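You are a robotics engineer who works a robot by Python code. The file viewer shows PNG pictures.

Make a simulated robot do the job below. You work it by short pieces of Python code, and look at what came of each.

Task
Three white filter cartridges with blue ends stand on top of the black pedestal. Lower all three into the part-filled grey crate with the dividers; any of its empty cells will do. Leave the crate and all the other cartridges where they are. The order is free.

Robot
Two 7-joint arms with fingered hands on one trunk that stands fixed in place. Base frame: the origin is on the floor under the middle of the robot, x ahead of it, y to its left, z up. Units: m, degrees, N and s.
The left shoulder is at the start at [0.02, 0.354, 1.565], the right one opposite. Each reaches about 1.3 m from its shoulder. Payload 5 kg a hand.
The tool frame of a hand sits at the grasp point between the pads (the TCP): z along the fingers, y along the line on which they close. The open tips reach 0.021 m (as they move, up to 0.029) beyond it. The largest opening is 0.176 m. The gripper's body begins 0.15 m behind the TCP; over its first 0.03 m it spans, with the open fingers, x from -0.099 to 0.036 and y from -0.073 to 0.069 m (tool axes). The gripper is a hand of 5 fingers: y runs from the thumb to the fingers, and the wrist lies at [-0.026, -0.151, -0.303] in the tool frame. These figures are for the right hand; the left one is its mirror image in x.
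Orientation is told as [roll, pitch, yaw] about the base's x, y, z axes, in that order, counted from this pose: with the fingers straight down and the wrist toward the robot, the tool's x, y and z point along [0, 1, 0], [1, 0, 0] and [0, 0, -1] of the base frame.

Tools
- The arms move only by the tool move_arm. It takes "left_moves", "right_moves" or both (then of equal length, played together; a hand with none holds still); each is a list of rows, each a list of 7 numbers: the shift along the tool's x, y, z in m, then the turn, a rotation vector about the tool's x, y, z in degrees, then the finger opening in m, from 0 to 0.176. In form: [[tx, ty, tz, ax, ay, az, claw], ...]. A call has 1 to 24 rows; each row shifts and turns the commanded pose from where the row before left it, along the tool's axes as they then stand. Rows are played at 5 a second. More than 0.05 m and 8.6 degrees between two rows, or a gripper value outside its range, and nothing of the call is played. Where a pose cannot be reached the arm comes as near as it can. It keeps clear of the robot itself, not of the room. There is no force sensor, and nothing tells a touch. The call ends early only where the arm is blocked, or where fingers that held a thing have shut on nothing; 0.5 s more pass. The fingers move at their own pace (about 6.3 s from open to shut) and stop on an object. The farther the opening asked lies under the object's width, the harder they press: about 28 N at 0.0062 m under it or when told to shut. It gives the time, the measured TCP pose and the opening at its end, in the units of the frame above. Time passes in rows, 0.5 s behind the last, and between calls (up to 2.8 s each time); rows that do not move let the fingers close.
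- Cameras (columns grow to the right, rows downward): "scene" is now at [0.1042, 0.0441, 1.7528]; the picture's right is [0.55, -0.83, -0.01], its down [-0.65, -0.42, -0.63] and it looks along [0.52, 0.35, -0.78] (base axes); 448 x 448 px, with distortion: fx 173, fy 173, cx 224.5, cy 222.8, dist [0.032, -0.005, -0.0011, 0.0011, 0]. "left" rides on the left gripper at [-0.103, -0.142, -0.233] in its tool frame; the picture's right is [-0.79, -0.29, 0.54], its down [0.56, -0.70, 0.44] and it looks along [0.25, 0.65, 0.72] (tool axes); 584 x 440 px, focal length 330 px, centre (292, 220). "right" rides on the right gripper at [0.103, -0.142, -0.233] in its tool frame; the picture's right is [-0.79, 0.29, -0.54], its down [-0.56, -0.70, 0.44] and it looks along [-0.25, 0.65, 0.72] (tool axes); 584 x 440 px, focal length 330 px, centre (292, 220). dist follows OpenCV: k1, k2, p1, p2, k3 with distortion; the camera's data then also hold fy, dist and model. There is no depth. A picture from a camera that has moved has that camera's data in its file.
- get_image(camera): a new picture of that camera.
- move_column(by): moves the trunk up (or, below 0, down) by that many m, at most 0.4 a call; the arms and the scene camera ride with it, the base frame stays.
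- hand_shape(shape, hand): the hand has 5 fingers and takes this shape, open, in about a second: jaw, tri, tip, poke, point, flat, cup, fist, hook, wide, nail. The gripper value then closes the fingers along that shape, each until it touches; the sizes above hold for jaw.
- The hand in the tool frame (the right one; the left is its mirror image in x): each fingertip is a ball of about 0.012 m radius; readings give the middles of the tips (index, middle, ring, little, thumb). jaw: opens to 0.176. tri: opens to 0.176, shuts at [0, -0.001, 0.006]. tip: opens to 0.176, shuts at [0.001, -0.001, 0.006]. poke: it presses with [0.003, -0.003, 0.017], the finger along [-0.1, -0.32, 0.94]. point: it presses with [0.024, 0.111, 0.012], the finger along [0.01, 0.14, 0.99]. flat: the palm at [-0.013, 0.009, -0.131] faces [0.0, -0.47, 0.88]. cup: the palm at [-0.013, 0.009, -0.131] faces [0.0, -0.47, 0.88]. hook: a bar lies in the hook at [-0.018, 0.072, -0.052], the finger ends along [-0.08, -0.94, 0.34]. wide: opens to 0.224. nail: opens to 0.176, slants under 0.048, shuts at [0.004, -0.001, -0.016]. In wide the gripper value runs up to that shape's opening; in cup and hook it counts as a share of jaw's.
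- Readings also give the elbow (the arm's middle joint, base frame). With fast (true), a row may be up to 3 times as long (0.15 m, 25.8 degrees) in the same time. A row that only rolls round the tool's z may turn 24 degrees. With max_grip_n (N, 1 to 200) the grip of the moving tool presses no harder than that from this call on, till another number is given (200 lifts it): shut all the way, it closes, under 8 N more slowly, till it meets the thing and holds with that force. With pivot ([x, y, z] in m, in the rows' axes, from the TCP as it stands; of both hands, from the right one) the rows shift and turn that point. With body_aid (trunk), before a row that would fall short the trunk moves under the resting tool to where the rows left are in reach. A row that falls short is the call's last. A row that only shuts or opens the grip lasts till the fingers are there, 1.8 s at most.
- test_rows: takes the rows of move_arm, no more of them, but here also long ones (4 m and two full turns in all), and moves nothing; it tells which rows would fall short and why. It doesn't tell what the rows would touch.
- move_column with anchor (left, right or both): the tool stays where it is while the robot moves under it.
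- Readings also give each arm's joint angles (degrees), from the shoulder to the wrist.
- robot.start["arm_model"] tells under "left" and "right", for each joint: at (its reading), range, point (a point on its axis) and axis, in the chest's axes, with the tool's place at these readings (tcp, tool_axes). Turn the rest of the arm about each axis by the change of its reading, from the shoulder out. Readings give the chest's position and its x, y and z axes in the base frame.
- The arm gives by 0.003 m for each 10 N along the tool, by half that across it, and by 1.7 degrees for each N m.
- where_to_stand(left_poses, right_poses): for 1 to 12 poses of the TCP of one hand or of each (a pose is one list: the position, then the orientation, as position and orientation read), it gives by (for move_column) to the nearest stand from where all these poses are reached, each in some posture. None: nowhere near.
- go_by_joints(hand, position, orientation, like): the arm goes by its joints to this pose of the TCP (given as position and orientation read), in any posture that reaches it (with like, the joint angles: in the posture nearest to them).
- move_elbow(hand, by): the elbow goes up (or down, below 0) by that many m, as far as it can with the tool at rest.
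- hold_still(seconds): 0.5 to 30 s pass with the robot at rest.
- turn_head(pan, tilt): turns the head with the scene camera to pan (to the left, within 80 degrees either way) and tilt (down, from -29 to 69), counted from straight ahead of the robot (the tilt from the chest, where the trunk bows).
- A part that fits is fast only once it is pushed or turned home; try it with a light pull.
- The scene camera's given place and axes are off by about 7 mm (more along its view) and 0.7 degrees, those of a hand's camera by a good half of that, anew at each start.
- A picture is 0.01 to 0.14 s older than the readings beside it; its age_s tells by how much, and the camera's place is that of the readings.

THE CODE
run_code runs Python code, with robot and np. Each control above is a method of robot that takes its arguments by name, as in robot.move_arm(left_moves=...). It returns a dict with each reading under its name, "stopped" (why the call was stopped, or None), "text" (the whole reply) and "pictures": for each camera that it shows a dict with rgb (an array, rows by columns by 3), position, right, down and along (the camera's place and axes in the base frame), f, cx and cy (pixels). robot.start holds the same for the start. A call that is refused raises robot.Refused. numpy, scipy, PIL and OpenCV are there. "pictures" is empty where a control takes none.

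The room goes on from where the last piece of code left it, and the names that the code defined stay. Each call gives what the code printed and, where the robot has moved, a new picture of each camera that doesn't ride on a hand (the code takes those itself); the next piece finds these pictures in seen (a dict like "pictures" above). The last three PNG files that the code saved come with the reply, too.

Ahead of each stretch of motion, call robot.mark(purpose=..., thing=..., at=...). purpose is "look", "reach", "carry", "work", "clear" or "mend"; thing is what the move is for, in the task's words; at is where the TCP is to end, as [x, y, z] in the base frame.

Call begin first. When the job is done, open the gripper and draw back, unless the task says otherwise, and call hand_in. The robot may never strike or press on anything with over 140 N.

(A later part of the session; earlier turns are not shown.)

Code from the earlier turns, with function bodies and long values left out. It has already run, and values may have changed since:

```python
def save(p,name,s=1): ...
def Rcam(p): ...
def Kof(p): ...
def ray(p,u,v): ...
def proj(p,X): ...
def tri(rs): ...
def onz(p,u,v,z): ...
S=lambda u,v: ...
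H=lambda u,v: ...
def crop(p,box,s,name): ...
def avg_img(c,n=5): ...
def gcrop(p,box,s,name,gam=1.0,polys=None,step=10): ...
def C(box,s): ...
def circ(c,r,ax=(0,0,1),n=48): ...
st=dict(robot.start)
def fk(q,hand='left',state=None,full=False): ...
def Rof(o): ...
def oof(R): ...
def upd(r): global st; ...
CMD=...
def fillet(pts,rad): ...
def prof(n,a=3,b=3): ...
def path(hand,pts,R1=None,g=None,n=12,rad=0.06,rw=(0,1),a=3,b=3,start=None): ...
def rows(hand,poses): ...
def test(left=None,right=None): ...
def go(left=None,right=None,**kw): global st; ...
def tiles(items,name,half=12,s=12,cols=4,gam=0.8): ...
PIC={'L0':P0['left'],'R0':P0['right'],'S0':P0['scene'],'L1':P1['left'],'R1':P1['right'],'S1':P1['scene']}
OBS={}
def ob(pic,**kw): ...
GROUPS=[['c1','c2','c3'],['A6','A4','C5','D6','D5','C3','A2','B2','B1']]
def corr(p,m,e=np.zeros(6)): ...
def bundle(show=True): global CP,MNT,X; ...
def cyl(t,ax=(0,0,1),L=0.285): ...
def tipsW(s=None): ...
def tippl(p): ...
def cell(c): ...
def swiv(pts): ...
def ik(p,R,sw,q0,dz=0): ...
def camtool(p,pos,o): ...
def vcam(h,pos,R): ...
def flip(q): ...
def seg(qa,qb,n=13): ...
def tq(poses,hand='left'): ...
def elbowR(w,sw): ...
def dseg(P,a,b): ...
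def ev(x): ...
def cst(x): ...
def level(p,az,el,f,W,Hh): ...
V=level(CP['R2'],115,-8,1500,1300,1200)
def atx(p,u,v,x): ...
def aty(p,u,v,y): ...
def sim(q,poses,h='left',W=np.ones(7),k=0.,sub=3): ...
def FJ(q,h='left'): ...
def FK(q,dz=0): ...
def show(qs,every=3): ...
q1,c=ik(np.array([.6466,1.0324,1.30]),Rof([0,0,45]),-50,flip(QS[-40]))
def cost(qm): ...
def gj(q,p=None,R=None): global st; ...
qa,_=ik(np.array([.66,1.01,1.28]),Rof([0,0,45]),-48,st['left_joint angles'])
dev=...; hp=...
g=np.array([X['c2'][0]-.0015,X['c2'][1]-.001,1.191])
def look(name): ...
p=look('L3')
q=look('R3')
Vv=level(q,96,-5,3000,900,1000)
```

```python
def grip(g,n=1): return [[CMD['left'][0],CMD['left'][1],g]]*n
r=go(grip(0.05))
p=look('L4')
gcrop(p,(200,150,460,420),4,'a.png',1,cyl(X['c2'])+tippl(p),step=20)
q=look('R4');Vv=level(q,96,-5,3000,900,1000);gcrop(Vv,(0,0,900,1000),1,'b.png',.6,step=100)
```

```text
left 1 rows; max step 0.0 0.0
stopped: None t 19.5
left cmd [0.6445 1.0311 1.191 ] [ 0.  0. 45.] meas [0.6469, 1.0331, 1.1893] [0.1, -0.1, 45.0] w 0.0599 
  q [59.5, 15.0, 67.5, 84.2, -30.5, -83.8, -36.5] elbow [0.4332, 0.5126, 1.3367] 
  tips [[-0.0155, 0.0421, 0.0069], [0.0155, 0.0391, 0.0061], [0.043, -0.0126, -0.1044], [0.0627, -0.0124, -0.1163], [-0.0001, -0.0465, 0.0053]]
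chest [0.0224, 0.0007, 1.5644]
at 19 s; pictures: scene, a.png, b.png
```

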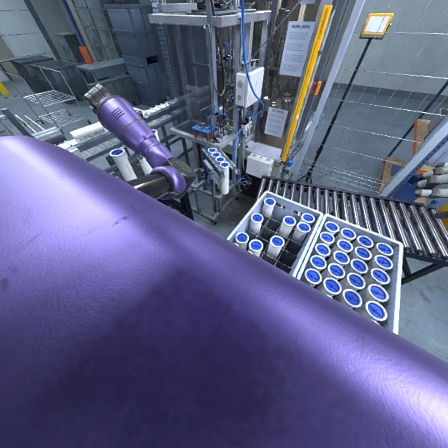

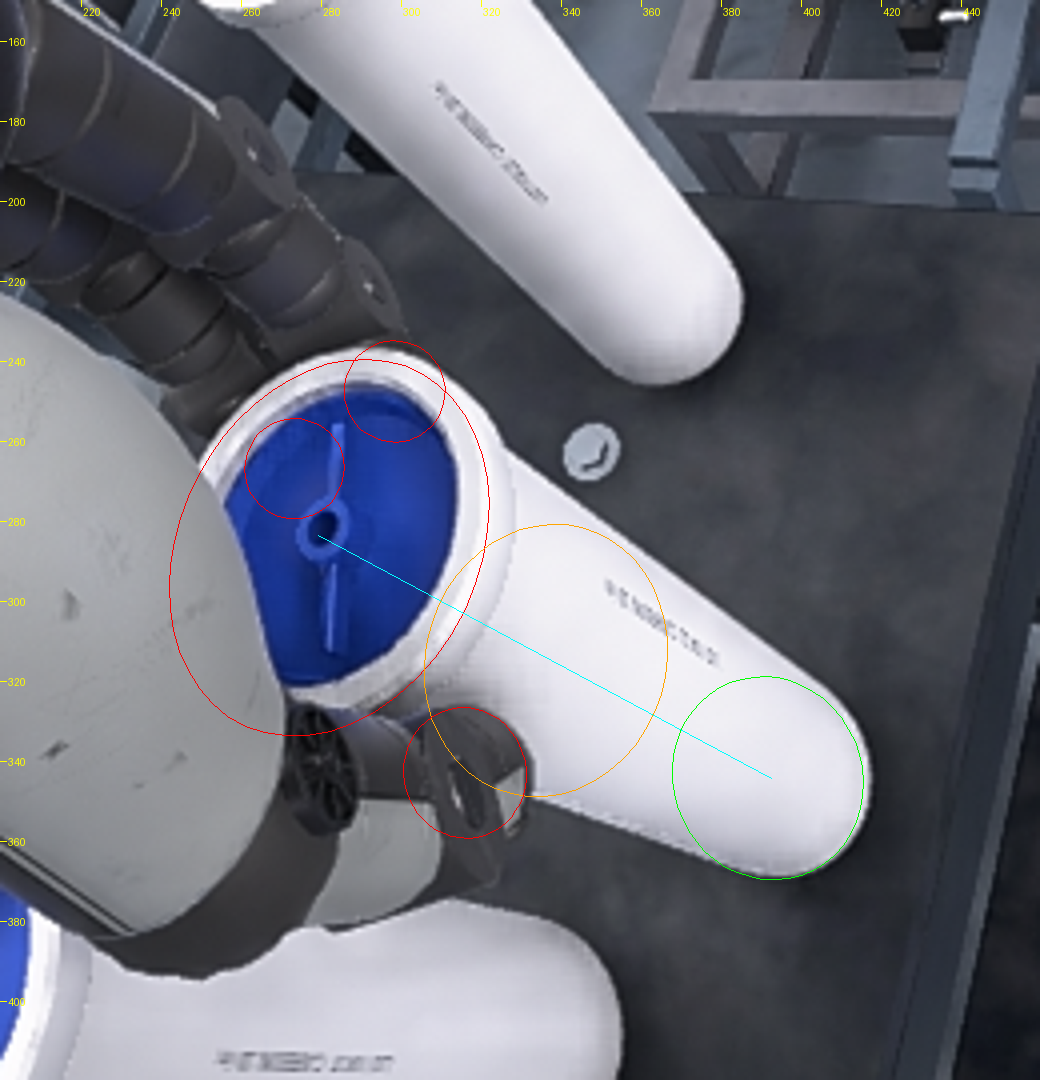

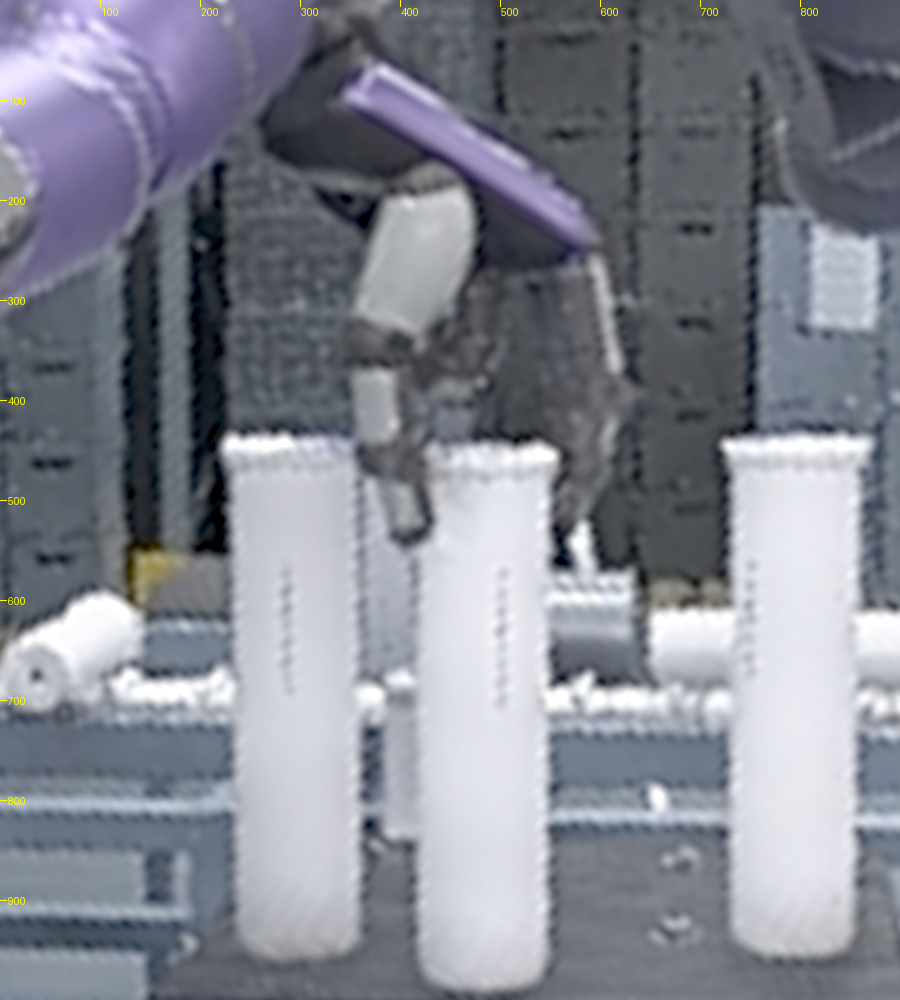

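```python
p0=CMD['left'][0]
tgt=np.r_[cell('B5')-[.001,.001],1.205]
L=path('left',[p0+[0,0,.07],[.85,.66,1.255],[tgt[0],.26,1.24],tgt],Rof([0,0,0]),n=24,rad=[.055,.25,.06],rw=(.05,.95),a=4,b=3)
t=tq(L);print(t)
if t=='OK':
    robot.mark(purpose='carry',thing='first white filter cartridge, to an empty cell of the grey crate',at=tgt.tolist())
    r=go(L)
    p=look('L5');q=look('R5')
    def cellsq(c,z=.791):
        x,y=cell(c);return [(np.array([[x-.046,y-.045,z],[x+.046,y-.045,z],[x+.046,y+.045,z],[x-.046,y+.045,z],[x-.046,y-.045,z]]),'yellow')]
    top=np.array(st['left_position'])+Rof(st['left_orientation'])@[-.002,0,-.0237]
    gcrop(p,(200,150,584,440),3.5,'a.png',.8,cyl(top)+cellsq('B5')+[(X[k],'red') for k in GROUPS[1]],step=20)
    gcrop(q,(0,100,400,440),3,'b.png',.8,cyl(top)+cellsq('B5')+[(X[k],'red') for k in GROUPS[1]],step=20)
```

```text
OK
left 24 rows; max step 0.0465 2.47
stopped: None t 24.8
left cmd [0.8985 0.196  1.205 ] [0. 0. 0.] meas [0.9002, 0.1959, 1.2034] [0.4, 0.2, 0.2] w 0.0594 
  q [49.9, 13.7, -32.3, 91.6, 17.7, -94.9, 31.6] elbow [0.4151, 0.4548, 1.2741] 
  tips [[-0.0155, 0.0421, 0.0069], [0.0155, 0.0391, 0.0061], [0.0425, -0.0078, -0.1136], [0.0647, -0.0102, -0.1242], [-0.0001, -0.0465, 0.0053]]
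chest [0.0227, 0.0004, 1.5645]
at 25 s; pictures: scene, a.png, b.png
```

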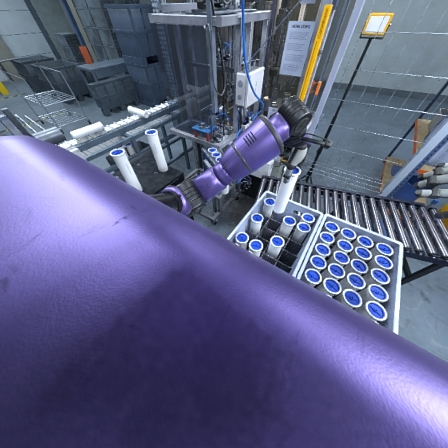

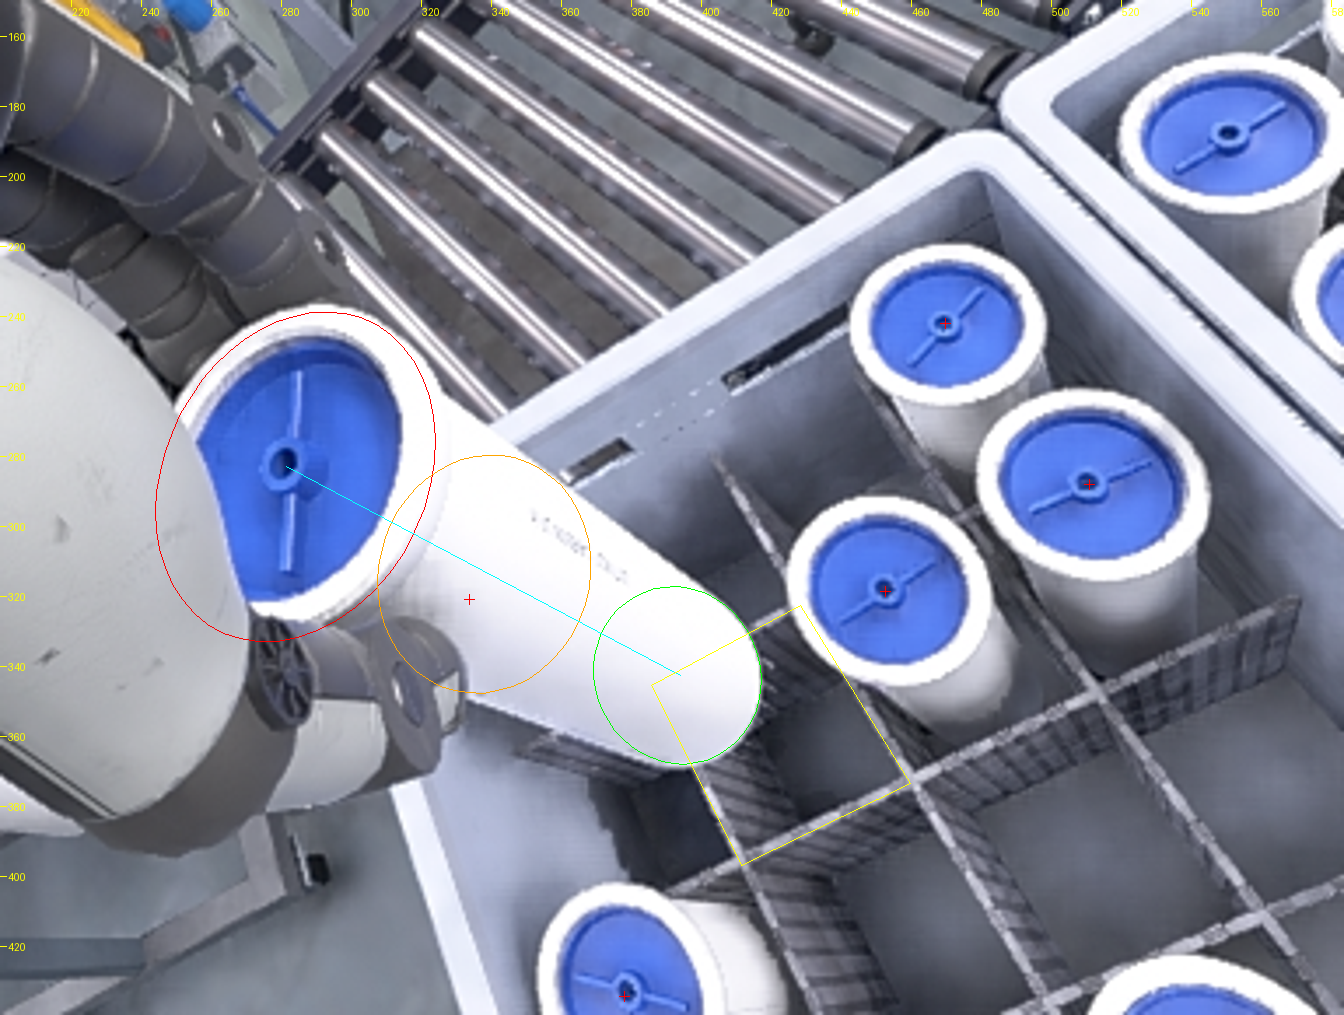

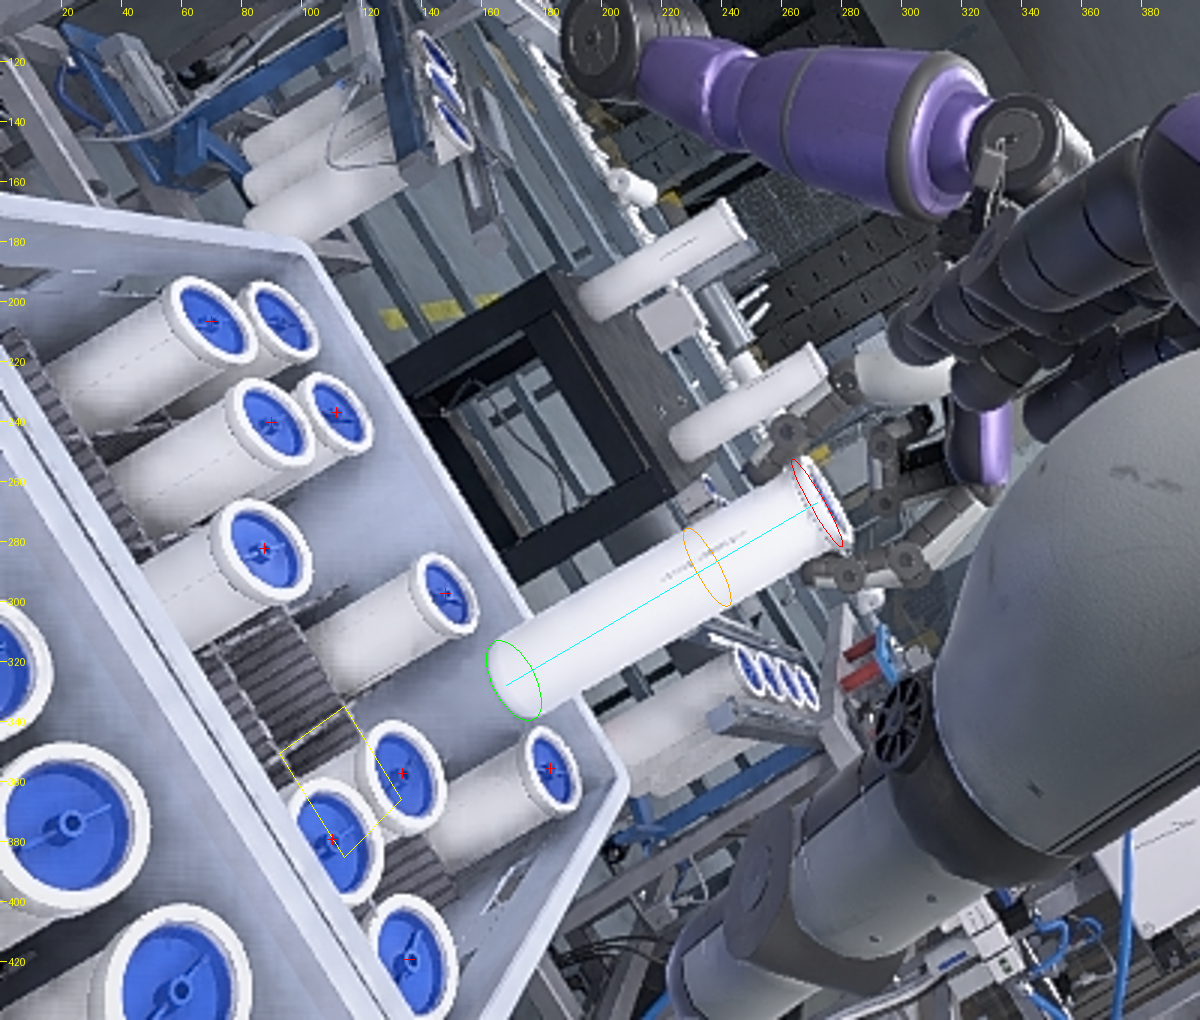

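```python
c5=C((200,150),3.5)
ob('L5',D6=c5(944,323),D5=c5(1087,482),C5=c5(884,589),A4=c5(626,991),xBC45=c5(914,781),xAB45=c5(741,862),xCD45=c5(1099,693),xCD34=c5(1260,917),xBC34=c5(1046,999),kFR=c5(982,168))
OBS.pop(('R1','xCD34'))
bundle()
for k in PIC:
    if k not in CP: CP[k]=corr(PIC[k],MNT[k[0]])
show(sim(st['left_joint angles'],path('left',[[.8985,.198,.868]],n=12),k=.001),3)
print(onz(V,782,812,.985))
```

```text
A2 [0.6314 0.291  0.8888] [0.0018 0.0022 0.0036] {'R0': 0.1, 'R1': 0.3, 'S0': 0.1}
A4 [0.8158 0.2877 0.8887] [0.0016 0.0022 0.0036] {'R0': 0.2, 'R1': 0.0, 'S0': 0.2, 'L5': 0.1}
A6 [0.9964 0.2835 0.8887] [0.0021 0.0022 0.0036] {'R0': 0.2, 'R1': 0.2, 'S0': 0.3}
B1 [0.538  0.2016 0.8886] [0.0021 0.0021 0.0036] {'R0': 0.1, 'R1': 0.1}
B2 [0.6299 0.1987 0.8887] [0.0018 0.002  0.0036] {'R0': 0.0, 'R1': 0.0, 'S0': 0.4}
C3 [0.7217 0.1096 0.8887] [0.0017 0.0017 0.0036] {'R0': 0.1, 'R1': 0.1, 'S0': 0.2}
C5 [0.9066 0.1092 0.8886] [0.0016 0.0017 0.0036] {'R0': 0.2, 'R1': 0.1, 'L5': 0.2}
D5 [0.9062 0.0187 0.8885] [0.0016 0.0016 0.0036] {'R0': 0.3, 'R1': 0.2, 'S0': 0.3, 'L5': 0.2}
D6 [0.9948 0.0206 0.8884] [0.0019 0.0017 0.0036] {'R0': 0.1, 'R1': 0.5, 'S0': 0.2, 'L5': 0.2}
c1 [0.5349 1.0889 1.2147] [0.0018 0.0017 0.0028] {'L0': 0.1, 'L1': 0.0, 'S0': 0.1}
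c2 [0.6456 1.0318 1.2145] [0.0019 0.0018 0.0028] {'L0': 0.5, 'L1': 0.2, 'S0': 0.2, 'L2': 0.2}
c3 [0.8138 1.1258 1.2147] [0.0024 0.0023 0.0029] {'L0': 0.4, 'L1': 0.2, 'S0': 0.1, 'L2': 0.2}
ch [1.2405 0.9657 0.9482] [0.0064 0.0032 0.0049] {'L0': 0.3, 'L1': 0.1, 'S0': 0.2}
fb [0.9202 0.9535 0.0228] [0.0072 0.0043 0.0148] {'L0': 0.1, 'L1': 0.1}
kFL [1.0438 0.3322 0.9102] [0.0025 0.0025 0.0041] {'R1': 0.2, 'R0': 0.2}
kFR [ 1.0391 -0.0314  0.9135] [0.002  0.0017 0.0037] {'R1': 0.5, 'R0': 0.8, 'L5': 0.7}
xAB34 [0.7625 0.2422 0.7889] [0.0018 0.0022 0.0041] {'R1': 0.3, 'R0': 0.2, 'S0': 0.5}
xAB45 [0.8541 0.2423 0.7888] [0.0017 0.0021 0.0041] {'R1': 0.6, 'R0': 0.2, 'S0': 0.5, 'L5': 0.3}
xAB56 [0.9468 0.2403 0.7888] [0.0022 0.0023 0.0041] {'R0': 0.0}
xBC12 [0.5768 0.1538 0.7887] [0.0021 0.002  0.0041] {'R1': 0.2, 'R0': 0.1}
xBC23 [0.6695 0.1532 0.7887] [0.0018 0.002  0.0041] {'R1': 0.4, 'R0': 0.2, 'S0': 0.4}
xBC34 [0.762  0.1522 0.7887] [0.0017 0.0019 0.0041] {'R0': 0.8, 'L5': 0.4}
xBC45 [0.8529 0.1512 0.7889] [0.0017 0.0019 0.0041] {'R1': 0.9, 'R0': 0.7, 'L5': 0.3}
xCD12 [0.5765 0.0638 0.7888] [0.0021 0.0019 0.0041] {'R1': 0.0, 'R0': 0.0}
xCD23 [0.6685 0.063  0.789 ] [0.0019 0.0018 0.0041] {'R1': 0.8, 'R0': 0.4, 'S0': 0.4}
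xCD34 [0.7606 0.0632 0.7888] [0.0018 0.0018 0.0041] {'L5': 0.0}
xCD45 [0.853  0.0606 0.789 ] [0.0017 0.0017 0.0041] {'R1': 0.6, 'R0': 0.2, 'S0': 0.3, 'L5': 0.2}
L [-0.0004 -0.0014  0.    ] [-0.0154  0.172   0.1574]
R [-0.001  -0.0007 -0.001 ] [0.1892 0.0251 0.0699]
S [0.0002 0.0007 0.0092] [0.0416 0.0641 0.0519]
cost 28.182297047830303
   2 [0.9  0.2  1.15] [ 46.  14. -33.  91.  17. -90.  32.] sw 33 el [0.41 0.46 1.24]
   5 [0.9  0.2  1.04] [ 40.  15. -35.  86.  13. -80.  33.] sw 33 el [0.37 0.46 1.2 ]
   8 [0.9  0.2  0.92] [ 36.  13. -36.  78.  10. -68.  34.] sw 33 el [0.35 0.45 1.18]
   11 [0.9  0.2  0.87] [ 34.  12. -37.  72.   9. -62.  34.] sw 33 el [0.34 0.44 1.17]
[0.381  0.5779 0.985 ]
at 25 s; pictures: none, as the robot has not moved
```

```python
tgt=np.array([.899,.1985,.867])
robot.mark(purpose='carry',thing='first white filter cartridge, down into its cell',at=tgt.tolist())
r=go(path('left',[tgt],n=16,a=2,b=6))
p=look('L6');q=look('R6')
top=np.array(st['left_position'])+Rof(st['left_orientation'])@[-.002,0,-.0245];print(top)
gcrop(p,(200,100,584,440),3,'a.png',.8,cyl(top)+cellsq('B5')+[(X[k],'red') for k in GROUPS[1]],step=20)
gcrop(q,(0,200,300,440),4,'b.png',.8,cyl(top)[:1]+[(X[k],'red') for k in GROUPS[1]],step=20)
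tiles([(k,PIC[k],(280.7,281.6)) for k in ['L4','L5','L6']],'c.png')
```

```text
left 16 rows; max step 0.0288 0.0
stopped: None t 28.4
left cmd [0.899  0.1985 0.867 ] [0. 0. 0.] meas [0.9004, 0.1966, 0.8651] [-0.2, 0.1, 0.1] w 0.0594 
  q [34.5, 12.3, -37.1, 72.0, 8.8, -62.0, 34.1] elbow [0.3221, 0.4388, 1.1738] 
  tips [[-0.0155, 0.0421, 0.0069], [0.0155, 0.0391, 0.0061], [0.0425, -0.0078, -0.1136], [0.0647, -0.0102, -0.1242], [-0.0001, -0.0465, 0.0053]]
chest [0.0227, 0.0004, 1.5646]
[0.9004 0.1947 0.8896]
at 28 s; pictures: scene, a.png, b.png, c.png
```

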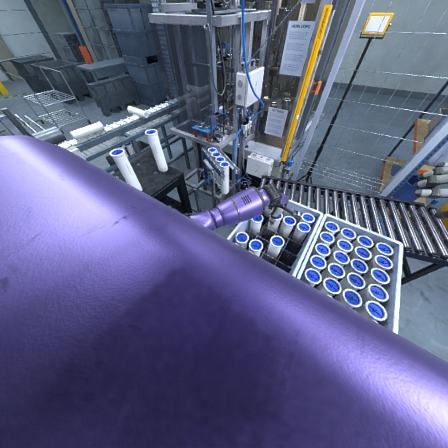

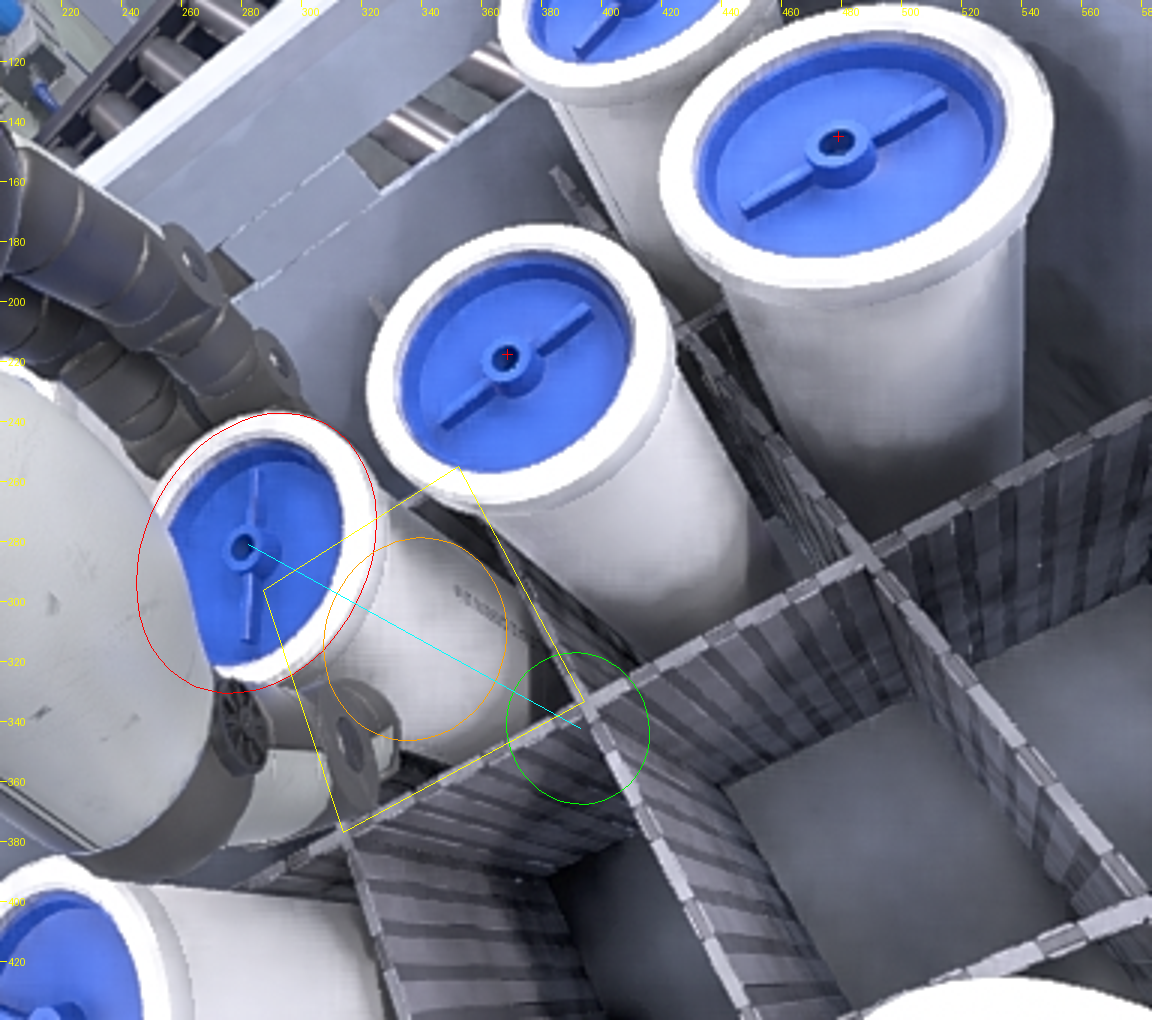

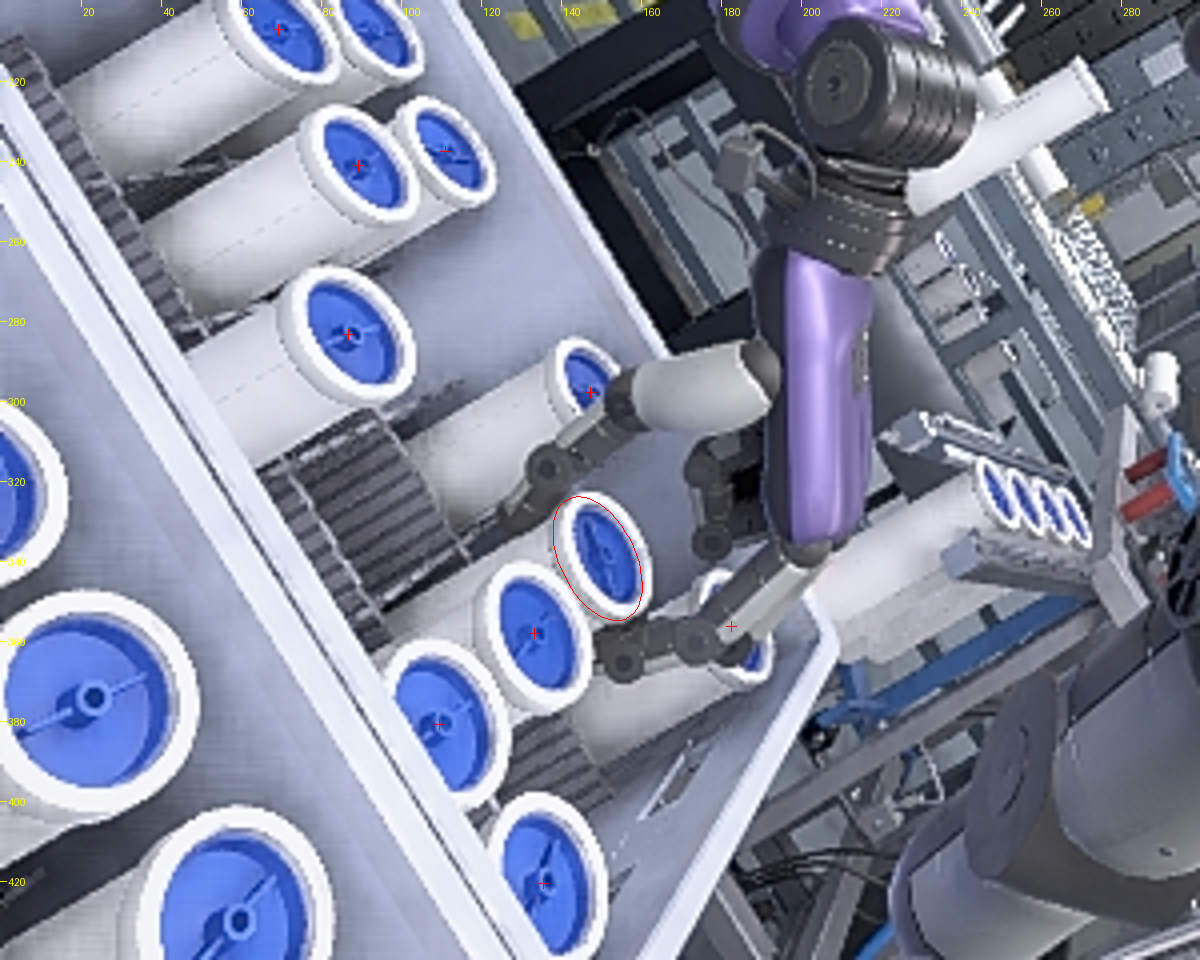

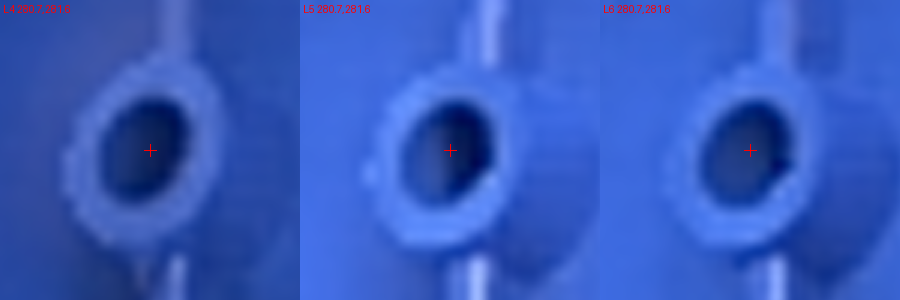

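```python
tiles([(k,PIC['R6'],proj(CP['R6'],v)[0]) for k,v in [('B5',top),('C5',X['C5']),('C3',X['C3'])]],'c.png')
for z,xy in [(0.99,[.899,.1985]),(1.1,[.89,.24])]:
  qa=sim(st['left_joint angles'],path('left',[[*xy,z]],n=6))[-1]
  for sw in [-45,-55]:
    qb,_=ik(np.array([.535,1.089,1.30]),Rof([0,0,45]),sw,q1)
    p,dev,hp,el,F=seg(qa,qb,9); print(z,sw,qb.round(0),' dev',dev)
    for i in range(9): print('   ',p[i].round(3),oof(F[i][1]).round(0),'minz',hp[i,:,2].min().round(3),'el',el[i].round(2))
    show(sim(qb,path('left',[[.535,1.089,1.19]],n=4,start=[p[-1],Rof([0,0,45]),0])),4)
```

```text
0.99 -45 [ 62.  26.  65.  87. -28. -97. -42.]  dev 0.2930033859636981
    [0.899 0.198 0.99 ] [ 0.  0. -0.] minz 0.983 el [0.36 0.46 1.19]
    [0.967 0.344 1.098] [ 4. -6.  5.] minz 1.086 el [0.38 0.47 1.22]
    [0.99  0.498 1.2  ] [  8. -11.  12.] minz 1.182 el [0.4  0.49 1.24]
    [0.97  0.65  1.284] [ 10. -13.  18.] minz 1.263 el [0.41 0.51 1.26]
    [0.914 0.791 1.345] [ 11. -14.  25.] minz 1.323 el [0.42 0.53 1.29]
    [0.83  0.911 1.376] [ 10. -13.  32.] minz 1.356 el [0.42 0.55 1.31]
    [0.731 1.004 1.377] [  8. -10.  38.] minz 1.36 el [0.43 0.57 1.33]
    [0.629 1.063 1.35 ] [ 5. -5. 43.] minz 1.338 el [0.43 0.59 1.35]
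    [0.535 1.089 1.3  ] [ 0.  0. 45.] minz 1.293 el [0.43 0.6  1.37]
   3 [0.53 1.09 1.19] [ 56.  22.  72.  87. -24. -90. -43.] sw -45 el [0.42 0.57 1.31]
0.99 -55 [ 69.  23.  70.  87. -36. -93. -48.]  dev 0.33037366029471493
    [0.899 0.198 0.99 ] [ 0.  0. -0.] minz 0.983 el [0.36 0.46 1.19]
    [0.978 0.347 1.117] [ 5. -8.  5.] minz 1.103 el [0.39 0.47 1.22]
    [1.005 0.508 1.235] [  9. -14.  12.] minz 1.214 el [0.41 0.49 1.25]
    [0.982 0.667 1.332] [ 11. -17.  19.] minz 1.307 el [0.42 0.51 1.28]
    [0.919 0.814 1.397] [ 12. -18.  26.] minz 1.37 el [0.44 0.52 1.31]
    [0.827 0.937 1.424] [ 11. -16.  34.] minz 1.399 el [0.45 0.54 1.34]
    [0.722 1.026 1.413] [  9. -13.  40.] minz 1.393 el [0.45 0.56 1.36]
    [0.621 1.078 1.368] [ 5. -7. 44.] minz 1.355 el [0.46 0.57 1.39]
    [0.535 1.089 1.3  ] [-0.  0. 45.] minz 1.293 el [0.46 0.58 1.41]
   3 [0.53 1.09 1.19] [ 62.  20.  77.  87. -31. -86. -50.] sw -55 el [0.45 0.56 1.35]
1.1 -45 [ 62.  26.  65.  87. -28. -97. -42.]  dev 0.27993405015609685
    [0.89 0.24 1.1 ] [-0.  0. -0.] minz 1.093 el [0.38 0.49 1.22]
    [0.947 0.377 1.2  ] [ 3. -7.  6.] minz 1.187 el [0.39 0.51 1.24]
    [0.962 0.524 1.289] [  6. -12.  12.] minz 1.27 el [0.4  0.52 1.26]
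    [0.939 0.669 1.358] [  8. -15.  19.] minz 1.336 el [0.41 0.54 1.28]
    [0.883 0.803 1.402] [  8. -15.  26.] minz 1.378 el [0.42 0.55 1.3 ]
    [0.805 0.918 1.416] [  8. -14.  33.] minz 1.394 el [0.43 0.57 1.32]
    [0.713 1.006 1.401] [  6. -11.  39.] minz 1.384 el [0.43 0.58 1.34]
    [0.62  1.064 1.361] [ 4. -6. 43.] minz 1.349 el [0.43 0.59 1.36]
    [0.535 1.089 1.3  ] [ 0.  0. 45.] minz 1.293 el [0.43 0.6  1.37]
   3 [0.53 1.09 1.19] [ 56.  22.  72.  87. -24. -90. -43.] sw -45 el [0.42 0.57 1.31]
1.1 -55 [ 69.  23.  70.  87. -36. -93. -48.]  dev 0.31735909205698587
    [0.89 0.24 1.1 ] [-0.  0. -0.] minz 1.093 el [0.38 0.49 1.22]
    [0.956 0.382 1.219] [ 4. -8.  6.] minz 1.203 el [0.4  0.5  1.25]
    [0.974 0.534 1.324] [  7. -15.  12.] minz 1.301 el [0.41 0.52 1.27]
    [0.947 0.687 1.404] [  9. -18.  20.] minz 1.377 el [0.43 0.53 1.3 ]
    [0.885 0.827 1.451] [  9. -19.  27.] minz 1.423 el [0.44 0.54 1.32]
    [0.798 0.943 1.461] [  8. -18.  35.] minz 1.435 el [0.45 0.55 1.35]
    [0.703 1.029 1.434] [  7. -13.  41.] minz 1.413 el [0.45 0.56 1.37]
    [0.611 1.078 1.377] [ 4. -7. 44.] minz 1.364 el [0.46 0.57 1.39]
    [0.535 1.089 1.3  ] [-0.  0. 45.] minz 1.293 el [0.46 0.58 1.41]
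   3 [0.53 1.09 1.19] [ 62.  20.  77.  87. -31. -86. -50.] sw -55 el [0.45 0.56 1.35]
at 28 s; pictures: c.png
```

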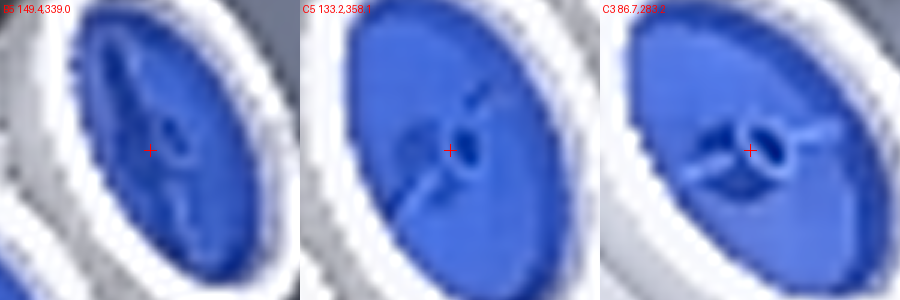

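```python
for P_,o in [([.92,.40,1.2],[0,0,10]),([.95,.5,1.22],[0,0,15]),([.97,.55,1.25],[0,0,15]),([.97,.62,1.27],[0,0,20])]:
  qs=sim(st['left_joint angles'],path('left',[[.899,.1985,1.0],P_],Rof(o),n=12,rw=(.3,1)));qa=qs[-1]
  for sw in [-38,-48]:
    qb,_=ik(np.array([.535,1.089,1.30]),Rof([0,0,45]),sw,q1)
    p,dev,hp,el,F=seg(qa,qb,9); print(P_,sw,' dev',dev.round(3),'el',el[0].round(2),el[4].round(2),el[-1].round(2),'mid',p[4].round(2),'xmax',hp[...,0].max().round(2))
```

```text
[0.92, 0.4, 1.2] -38  dev 0.218 el [0.4  0.55 1.27] [0.41 0.59 1.32] [0.41 0.62 1.35] mid [0.85 0.84 1.41] xmax 1.02
[0.92, 0.4, 1.2] -48  dev 0.256 el [0.4  0.55 1.27] [0.43 0.58 1.34] [0.44 0.6  1.38] mid [0.85 0.86 1.45] xmax 1.03
[0.95, 0.5, 1.22] -38  dev 0.202 el [0.4  0.58 1.3 ] [0.41 0.6  1.33] [0.41 0.62 1.35] mid [0.84 0.88 1.42] xmax 1.04
[0.95, 0.5, 1.22] -48  dev 0.241 el [0.4  0.58 1.3 ] [0.43 0.59 1.35] [0.44 0.6  1.38] mid [0.84 0.9  1.46] xmax 1.04
[0.97, 0.55, 1.25] -38  dev 0.193 el [0.41 0.6  1.34] [0.41 0.61 1.35] [0.41 0.62 1.35] mid [0.85 0.89 1.43] xmax 1.06
[0.97, 0.55, 1.25] -48  dev 0.233 el [0.41 0.6  1.34] [0.43 0.6  1.37] [0.44 0.6  1.38] mid [0.85 0.91 1.47] xmax 1.06
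[0.97, 0.62, 1.27] -38  dev 0.179 el [0.41 0.62 1.36] [0.41 0.62 1.36] [0.41 0.62 1.35] mid [0.84 0.91 1.43] xmax 1.05
[0.97, 0.62, 1.27] -48  dev 0.22 el [0.41 0.62 1.36] [0.43 0.61 1.38] [0.44 0.6  1.38] mid [0.84 0.93 1.47] xmax 1.05
at 28 s; pictures: none, as the robot has not moved
```

```python
robot.mark(purpose='clear',thing='first white filter cartridge, seated in its cell',at=[.899,.1985,1.0])
p0=CMD['left'][0]-[0,0,.003];R_=CMD['left'][1]
L=[[p0,R_,.05],[p0,R_,.05],[p0,R_,.104]]
L+=path('left',[[p0[0],p0[1],1.0]],n=7,a=3,b=2,start=L[-1])
r=go(L)
p=look('L7')
gcrop(p,(200,100,584,440),3,'a.png',.8,cyl(np.r_[cell('B5'),.8886])+cellsq('B5')+[(X[k],'red') for k in GROUPS[1]],step=20)
qa=np.array(st['left_joint angles'])
qmid,_=ik(np.array([.85,.68,1.28]),Rof([0,-8,24]),-8,[50,15,15,90,0,-95,0])
qb,_=ik(np.array([.535,1.089,1.30]),Rof([0,0,45]),-48,q1)
for a,b in((qa,qmid),(qmid,qb)):
    p,dev,hp,el,F=seg(a,b,6); print(' dev',dev,b.round(0))
    for i in range(6): print('   ',p[i].round(3),oof(F[i][1]).round(0),'minz',hp[i,:,2].min().round(3),'el',el[i].round(2))
```

```text
left 10 rows; max step 0.0319 0.0
stopped: None t 31.7
left cmd [0.899  0.1985 1.    ] [0. 0. 0.] meas [0.8989, 0.1982, 1.0006] [-0.2, -0.2, 0.1] w 0.1038 
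  q [38.2, 14.5, -35.2, 84.1, 12.3, -76.0, 33.3] elbow [0.3426, 0.4574, 1.2007] 
  tips [[-0.0143, 0.0635, 0.007], [0.0162, 0.0639, 0.0064], [0.0425, -0.0117, -0.0971], [0.063, -0.0144, -0.1086], [0.0008, -0.0664, 0.0043]]
chest [0.0224, 0.0003, 1.5652]
 dev 0.09372075985627161 [ 43.  10.  23.  99.  -6. -96.  -6.]
    [0.898 0.197 1.001] [-0. -0.  0.] minz 0.994 el [0.36 0.46 1.19]
    [0.939 0.281 1.092] [ 1. -4.  4.] minz 1.081 el [0.37 0.46 1.2 ]
    [0.953 0.378 1.169] [ 1. -7.  8.] minz 1.155 el [0.38 0.46 1.21]
    [0.942 0.482 1.228] [ 1. -9. 13.] minz 1.212 el [0.39 0.46 1.21]
    [0.907 0.585 1.265] [ 1. -9. 18.] minz 1.249 el [0.39 0.46 1.22]
    [0.85 0.68 1.28] [-0. -8. 24.] minz 1.265 el [0.39 0.46 1.22]
 dev 0.0685476658988373 [ 64.  25.  66.  87. -31. -96. -44.]
    [0.85 0.68 1.28] [-0. -8. 24.] minz 1.265 el [0.39 0.46 1.22]
    [0.806 0.802 1.311] [ 2. -8. 30.] minz 1.296 el [0.41 0.49 1.25]
    [0.746 0.906 1.33 ] [ 3. -8. 35.] minz 1.315 el [0.43 0.52 1.29]
    [0.675 0.989 1.334] [ 3. -6. 40.] minz 1.322 el [0.43 0.54 1.32]
    [0.603 1.05  1.324] [ 2. -3. 43.] minz 1.315 el [0.44 0.57 1.35]
    [0.535 1.089 1.3  ] [-0.  0. 45.] minz 1.293 el [0.44 0.6  1.38]
at 32 s; pictures: scene, a.png
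```

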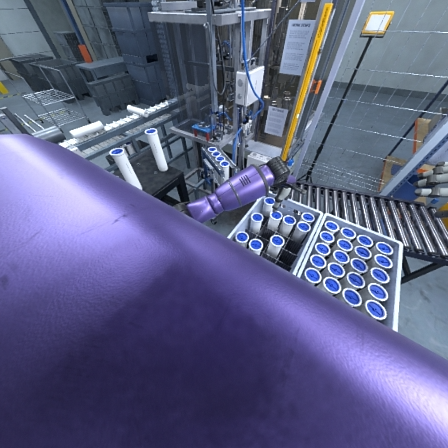

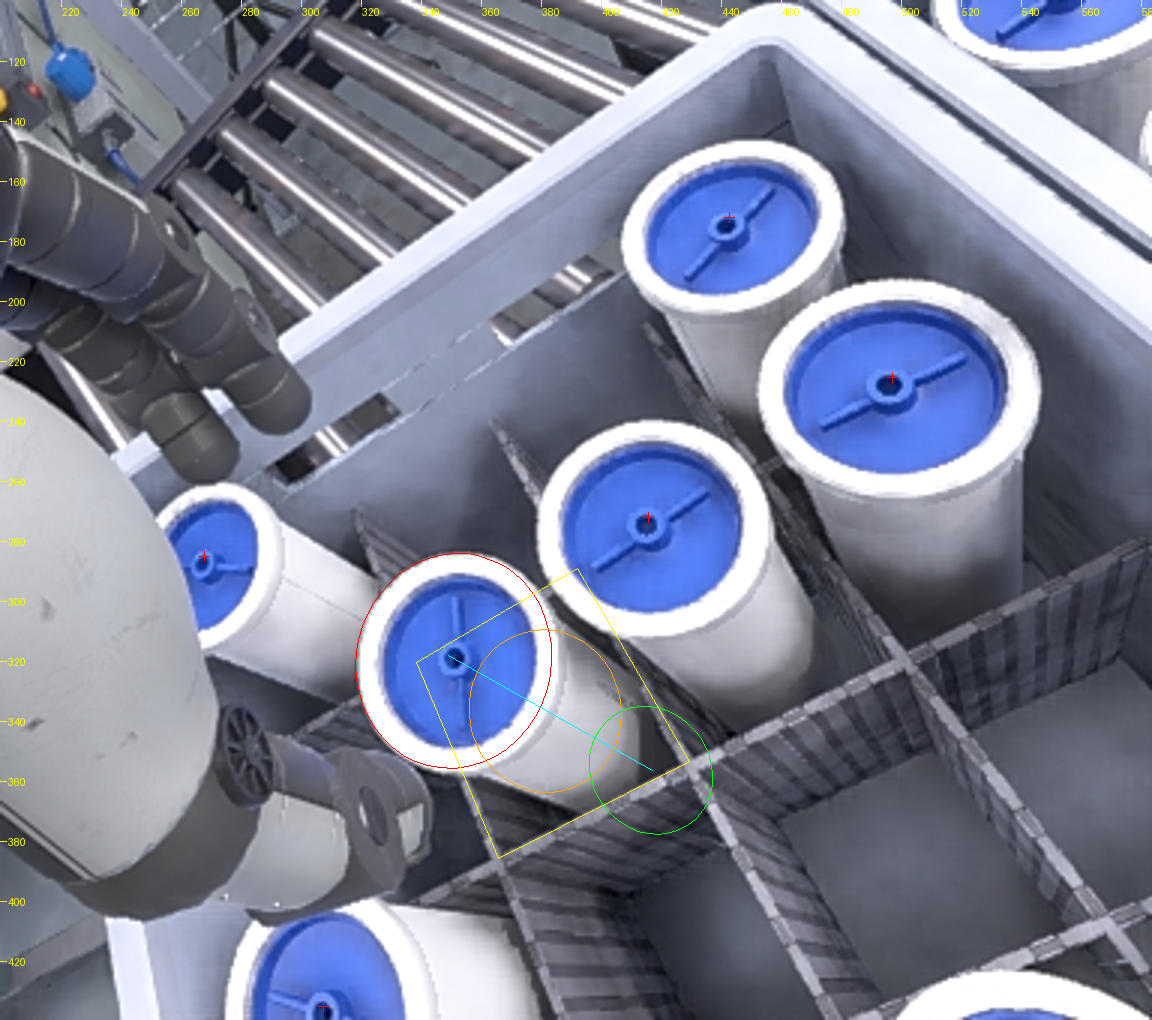

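```python
robot.mark(purpose='reach',thing='second white filter cartridge (nearest on the pedestal)',at=[.535,1.089,1.30])
r=gj(qmid)
if not r['stopped']:
    r=gj(qb,[.535,1.089,1.30],Rof([0,0,45]))
    p=look('L8')
    gcrop(p,(200,40,500,420),3,'a.png',1.2,sum([cyl(X[k]) for k in ['c1','c3']],[]),step=20)
    tiles([(k,p,proj(p,X[k])[0]) for k in ['c1','c3']],'b.png')
```

```text
stopped: None t 34.8 cmd [0.85 0.68 1.28] [-0. -8. 24.] meas [0.8511, 0.6807, 1.2795] [0.1, -7.7, 23.8] w 0.1038 
 like [ 43.   10.3  22.9  99.   -5.9 -96.2  -6.1] q [39.0, 47.0, -11.3, 98.8, 28.8, -88.1, 32.6] elbow [0.2669, 0.7134, 1.32]
stopped: None t 38.8 cmd [0.535 1.089 1.3  ] [ 0.  0. 45.] meas [0.5361, 1.0889, 1.2995] [0.2, -0.2, 45.0] w 0.1038 
 like [ 64.3  25.2  66.3  87.3 -30.7 -96.  -44. ] q [63.0, 25.3, 65.4, 87.7, -29.4, -96.5, -42.9] elbow [0.4141, 0.5978, 1.3786]
at 39 s; pictures: scene, a.png, b.png
```

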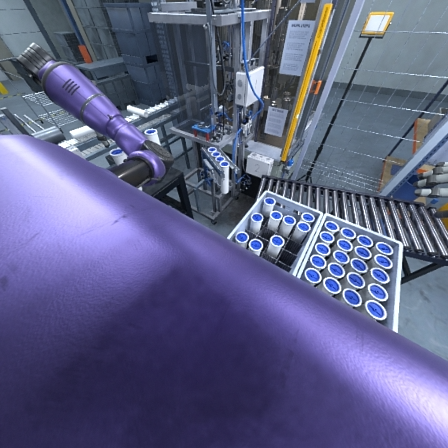

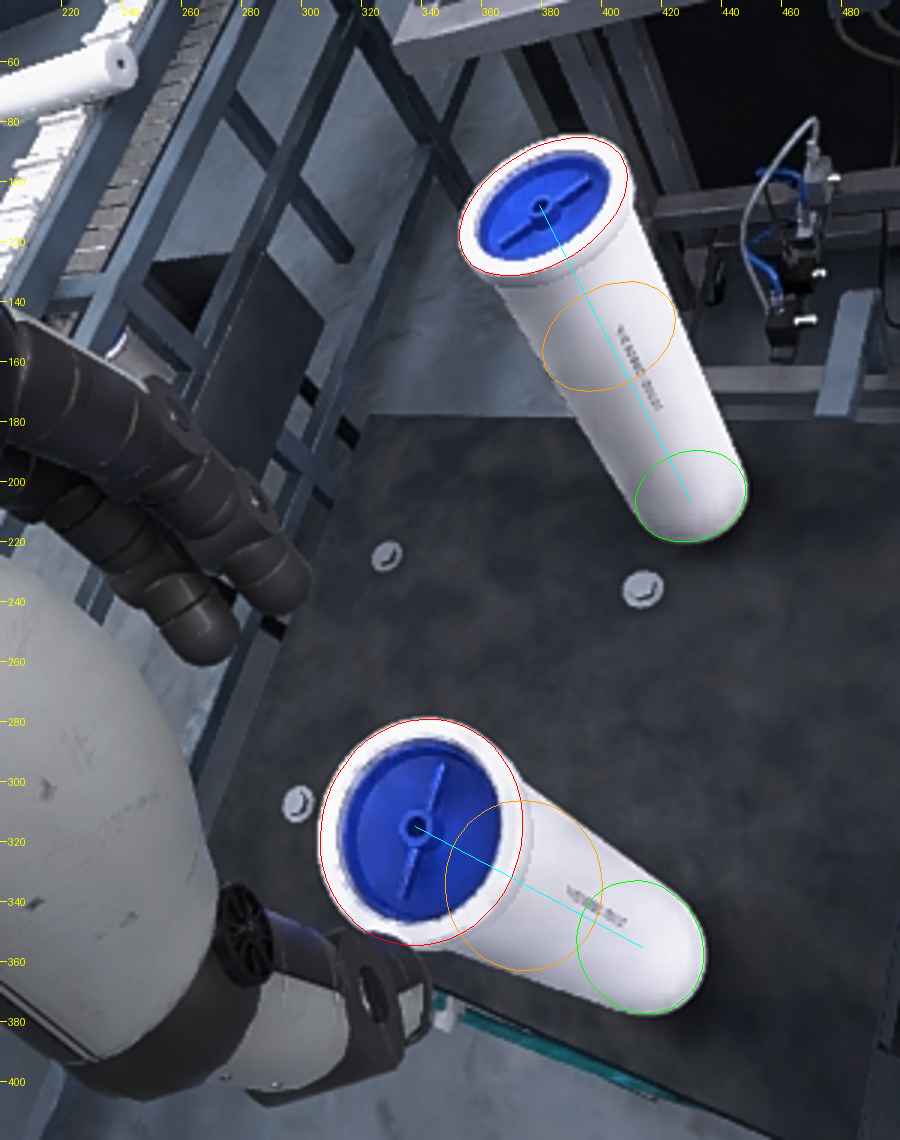

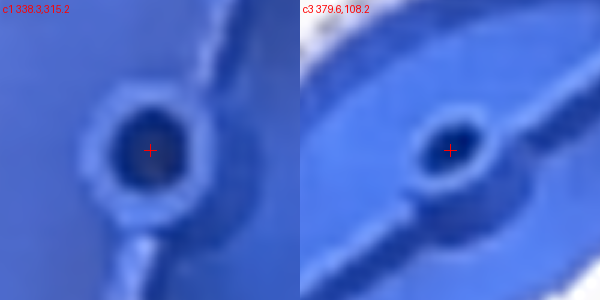

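```python
g=np.array([X['c1'][0]-.0005,X['c1'][1],1.191])
robot.mark(purpose='reach',thing='second white filter cartridge (nearest on the pedestal)',at=g.tolist())
L=path('left',[g],n=6,a=1,b=3); L+=[L[-1],[L[-1][0],L[-1][1],.05]]
r=go(L)
p=look('L9')
gcrop(p,(200,150,460,420),4,'a.png',1,cyl(X['c1'])+tippl(p),step=20)
INH=Rof(st['left_orientation']).T@(X['c1']-st['left_position']);print('centre in tool',INH)
q=look('R9');Vv=level(q,110,-8,1300,1200,900);gcrop(Vv,(0,0,1200,900),1,'b.png',.7,step=100)
```

```text
left 8 rows; max step 0.0288 0.0
stopped: None t 42.0
left cmd [0.5344 1.0889 1.191 ] [ 0.  0. 45.] meas [0.5357, 1.0889, 1.1887] [0.3, 0.0, 45.0] w 0.0599 
  q [56.1, 22.0, 72.2, 86.8, -25.1, -89.2, -43.9] elbow [0.3999, 0.5708, 1.3253] 
  tips [[-0.0145, 0.0415, 0.0074], [0.015, 0.0397, 0.0057], [0.043, -0.0118, -0.107], [0.0632, -0.0116, -0.1174], [0.0001, -0.0461, 0.0047]]
chest [0.0223, 0.0005, 1.5652]
centre in tool [ 0.0007 -0.0005 -0.026 ]
at 42 s; pictures: scene, a.png, b.png
```

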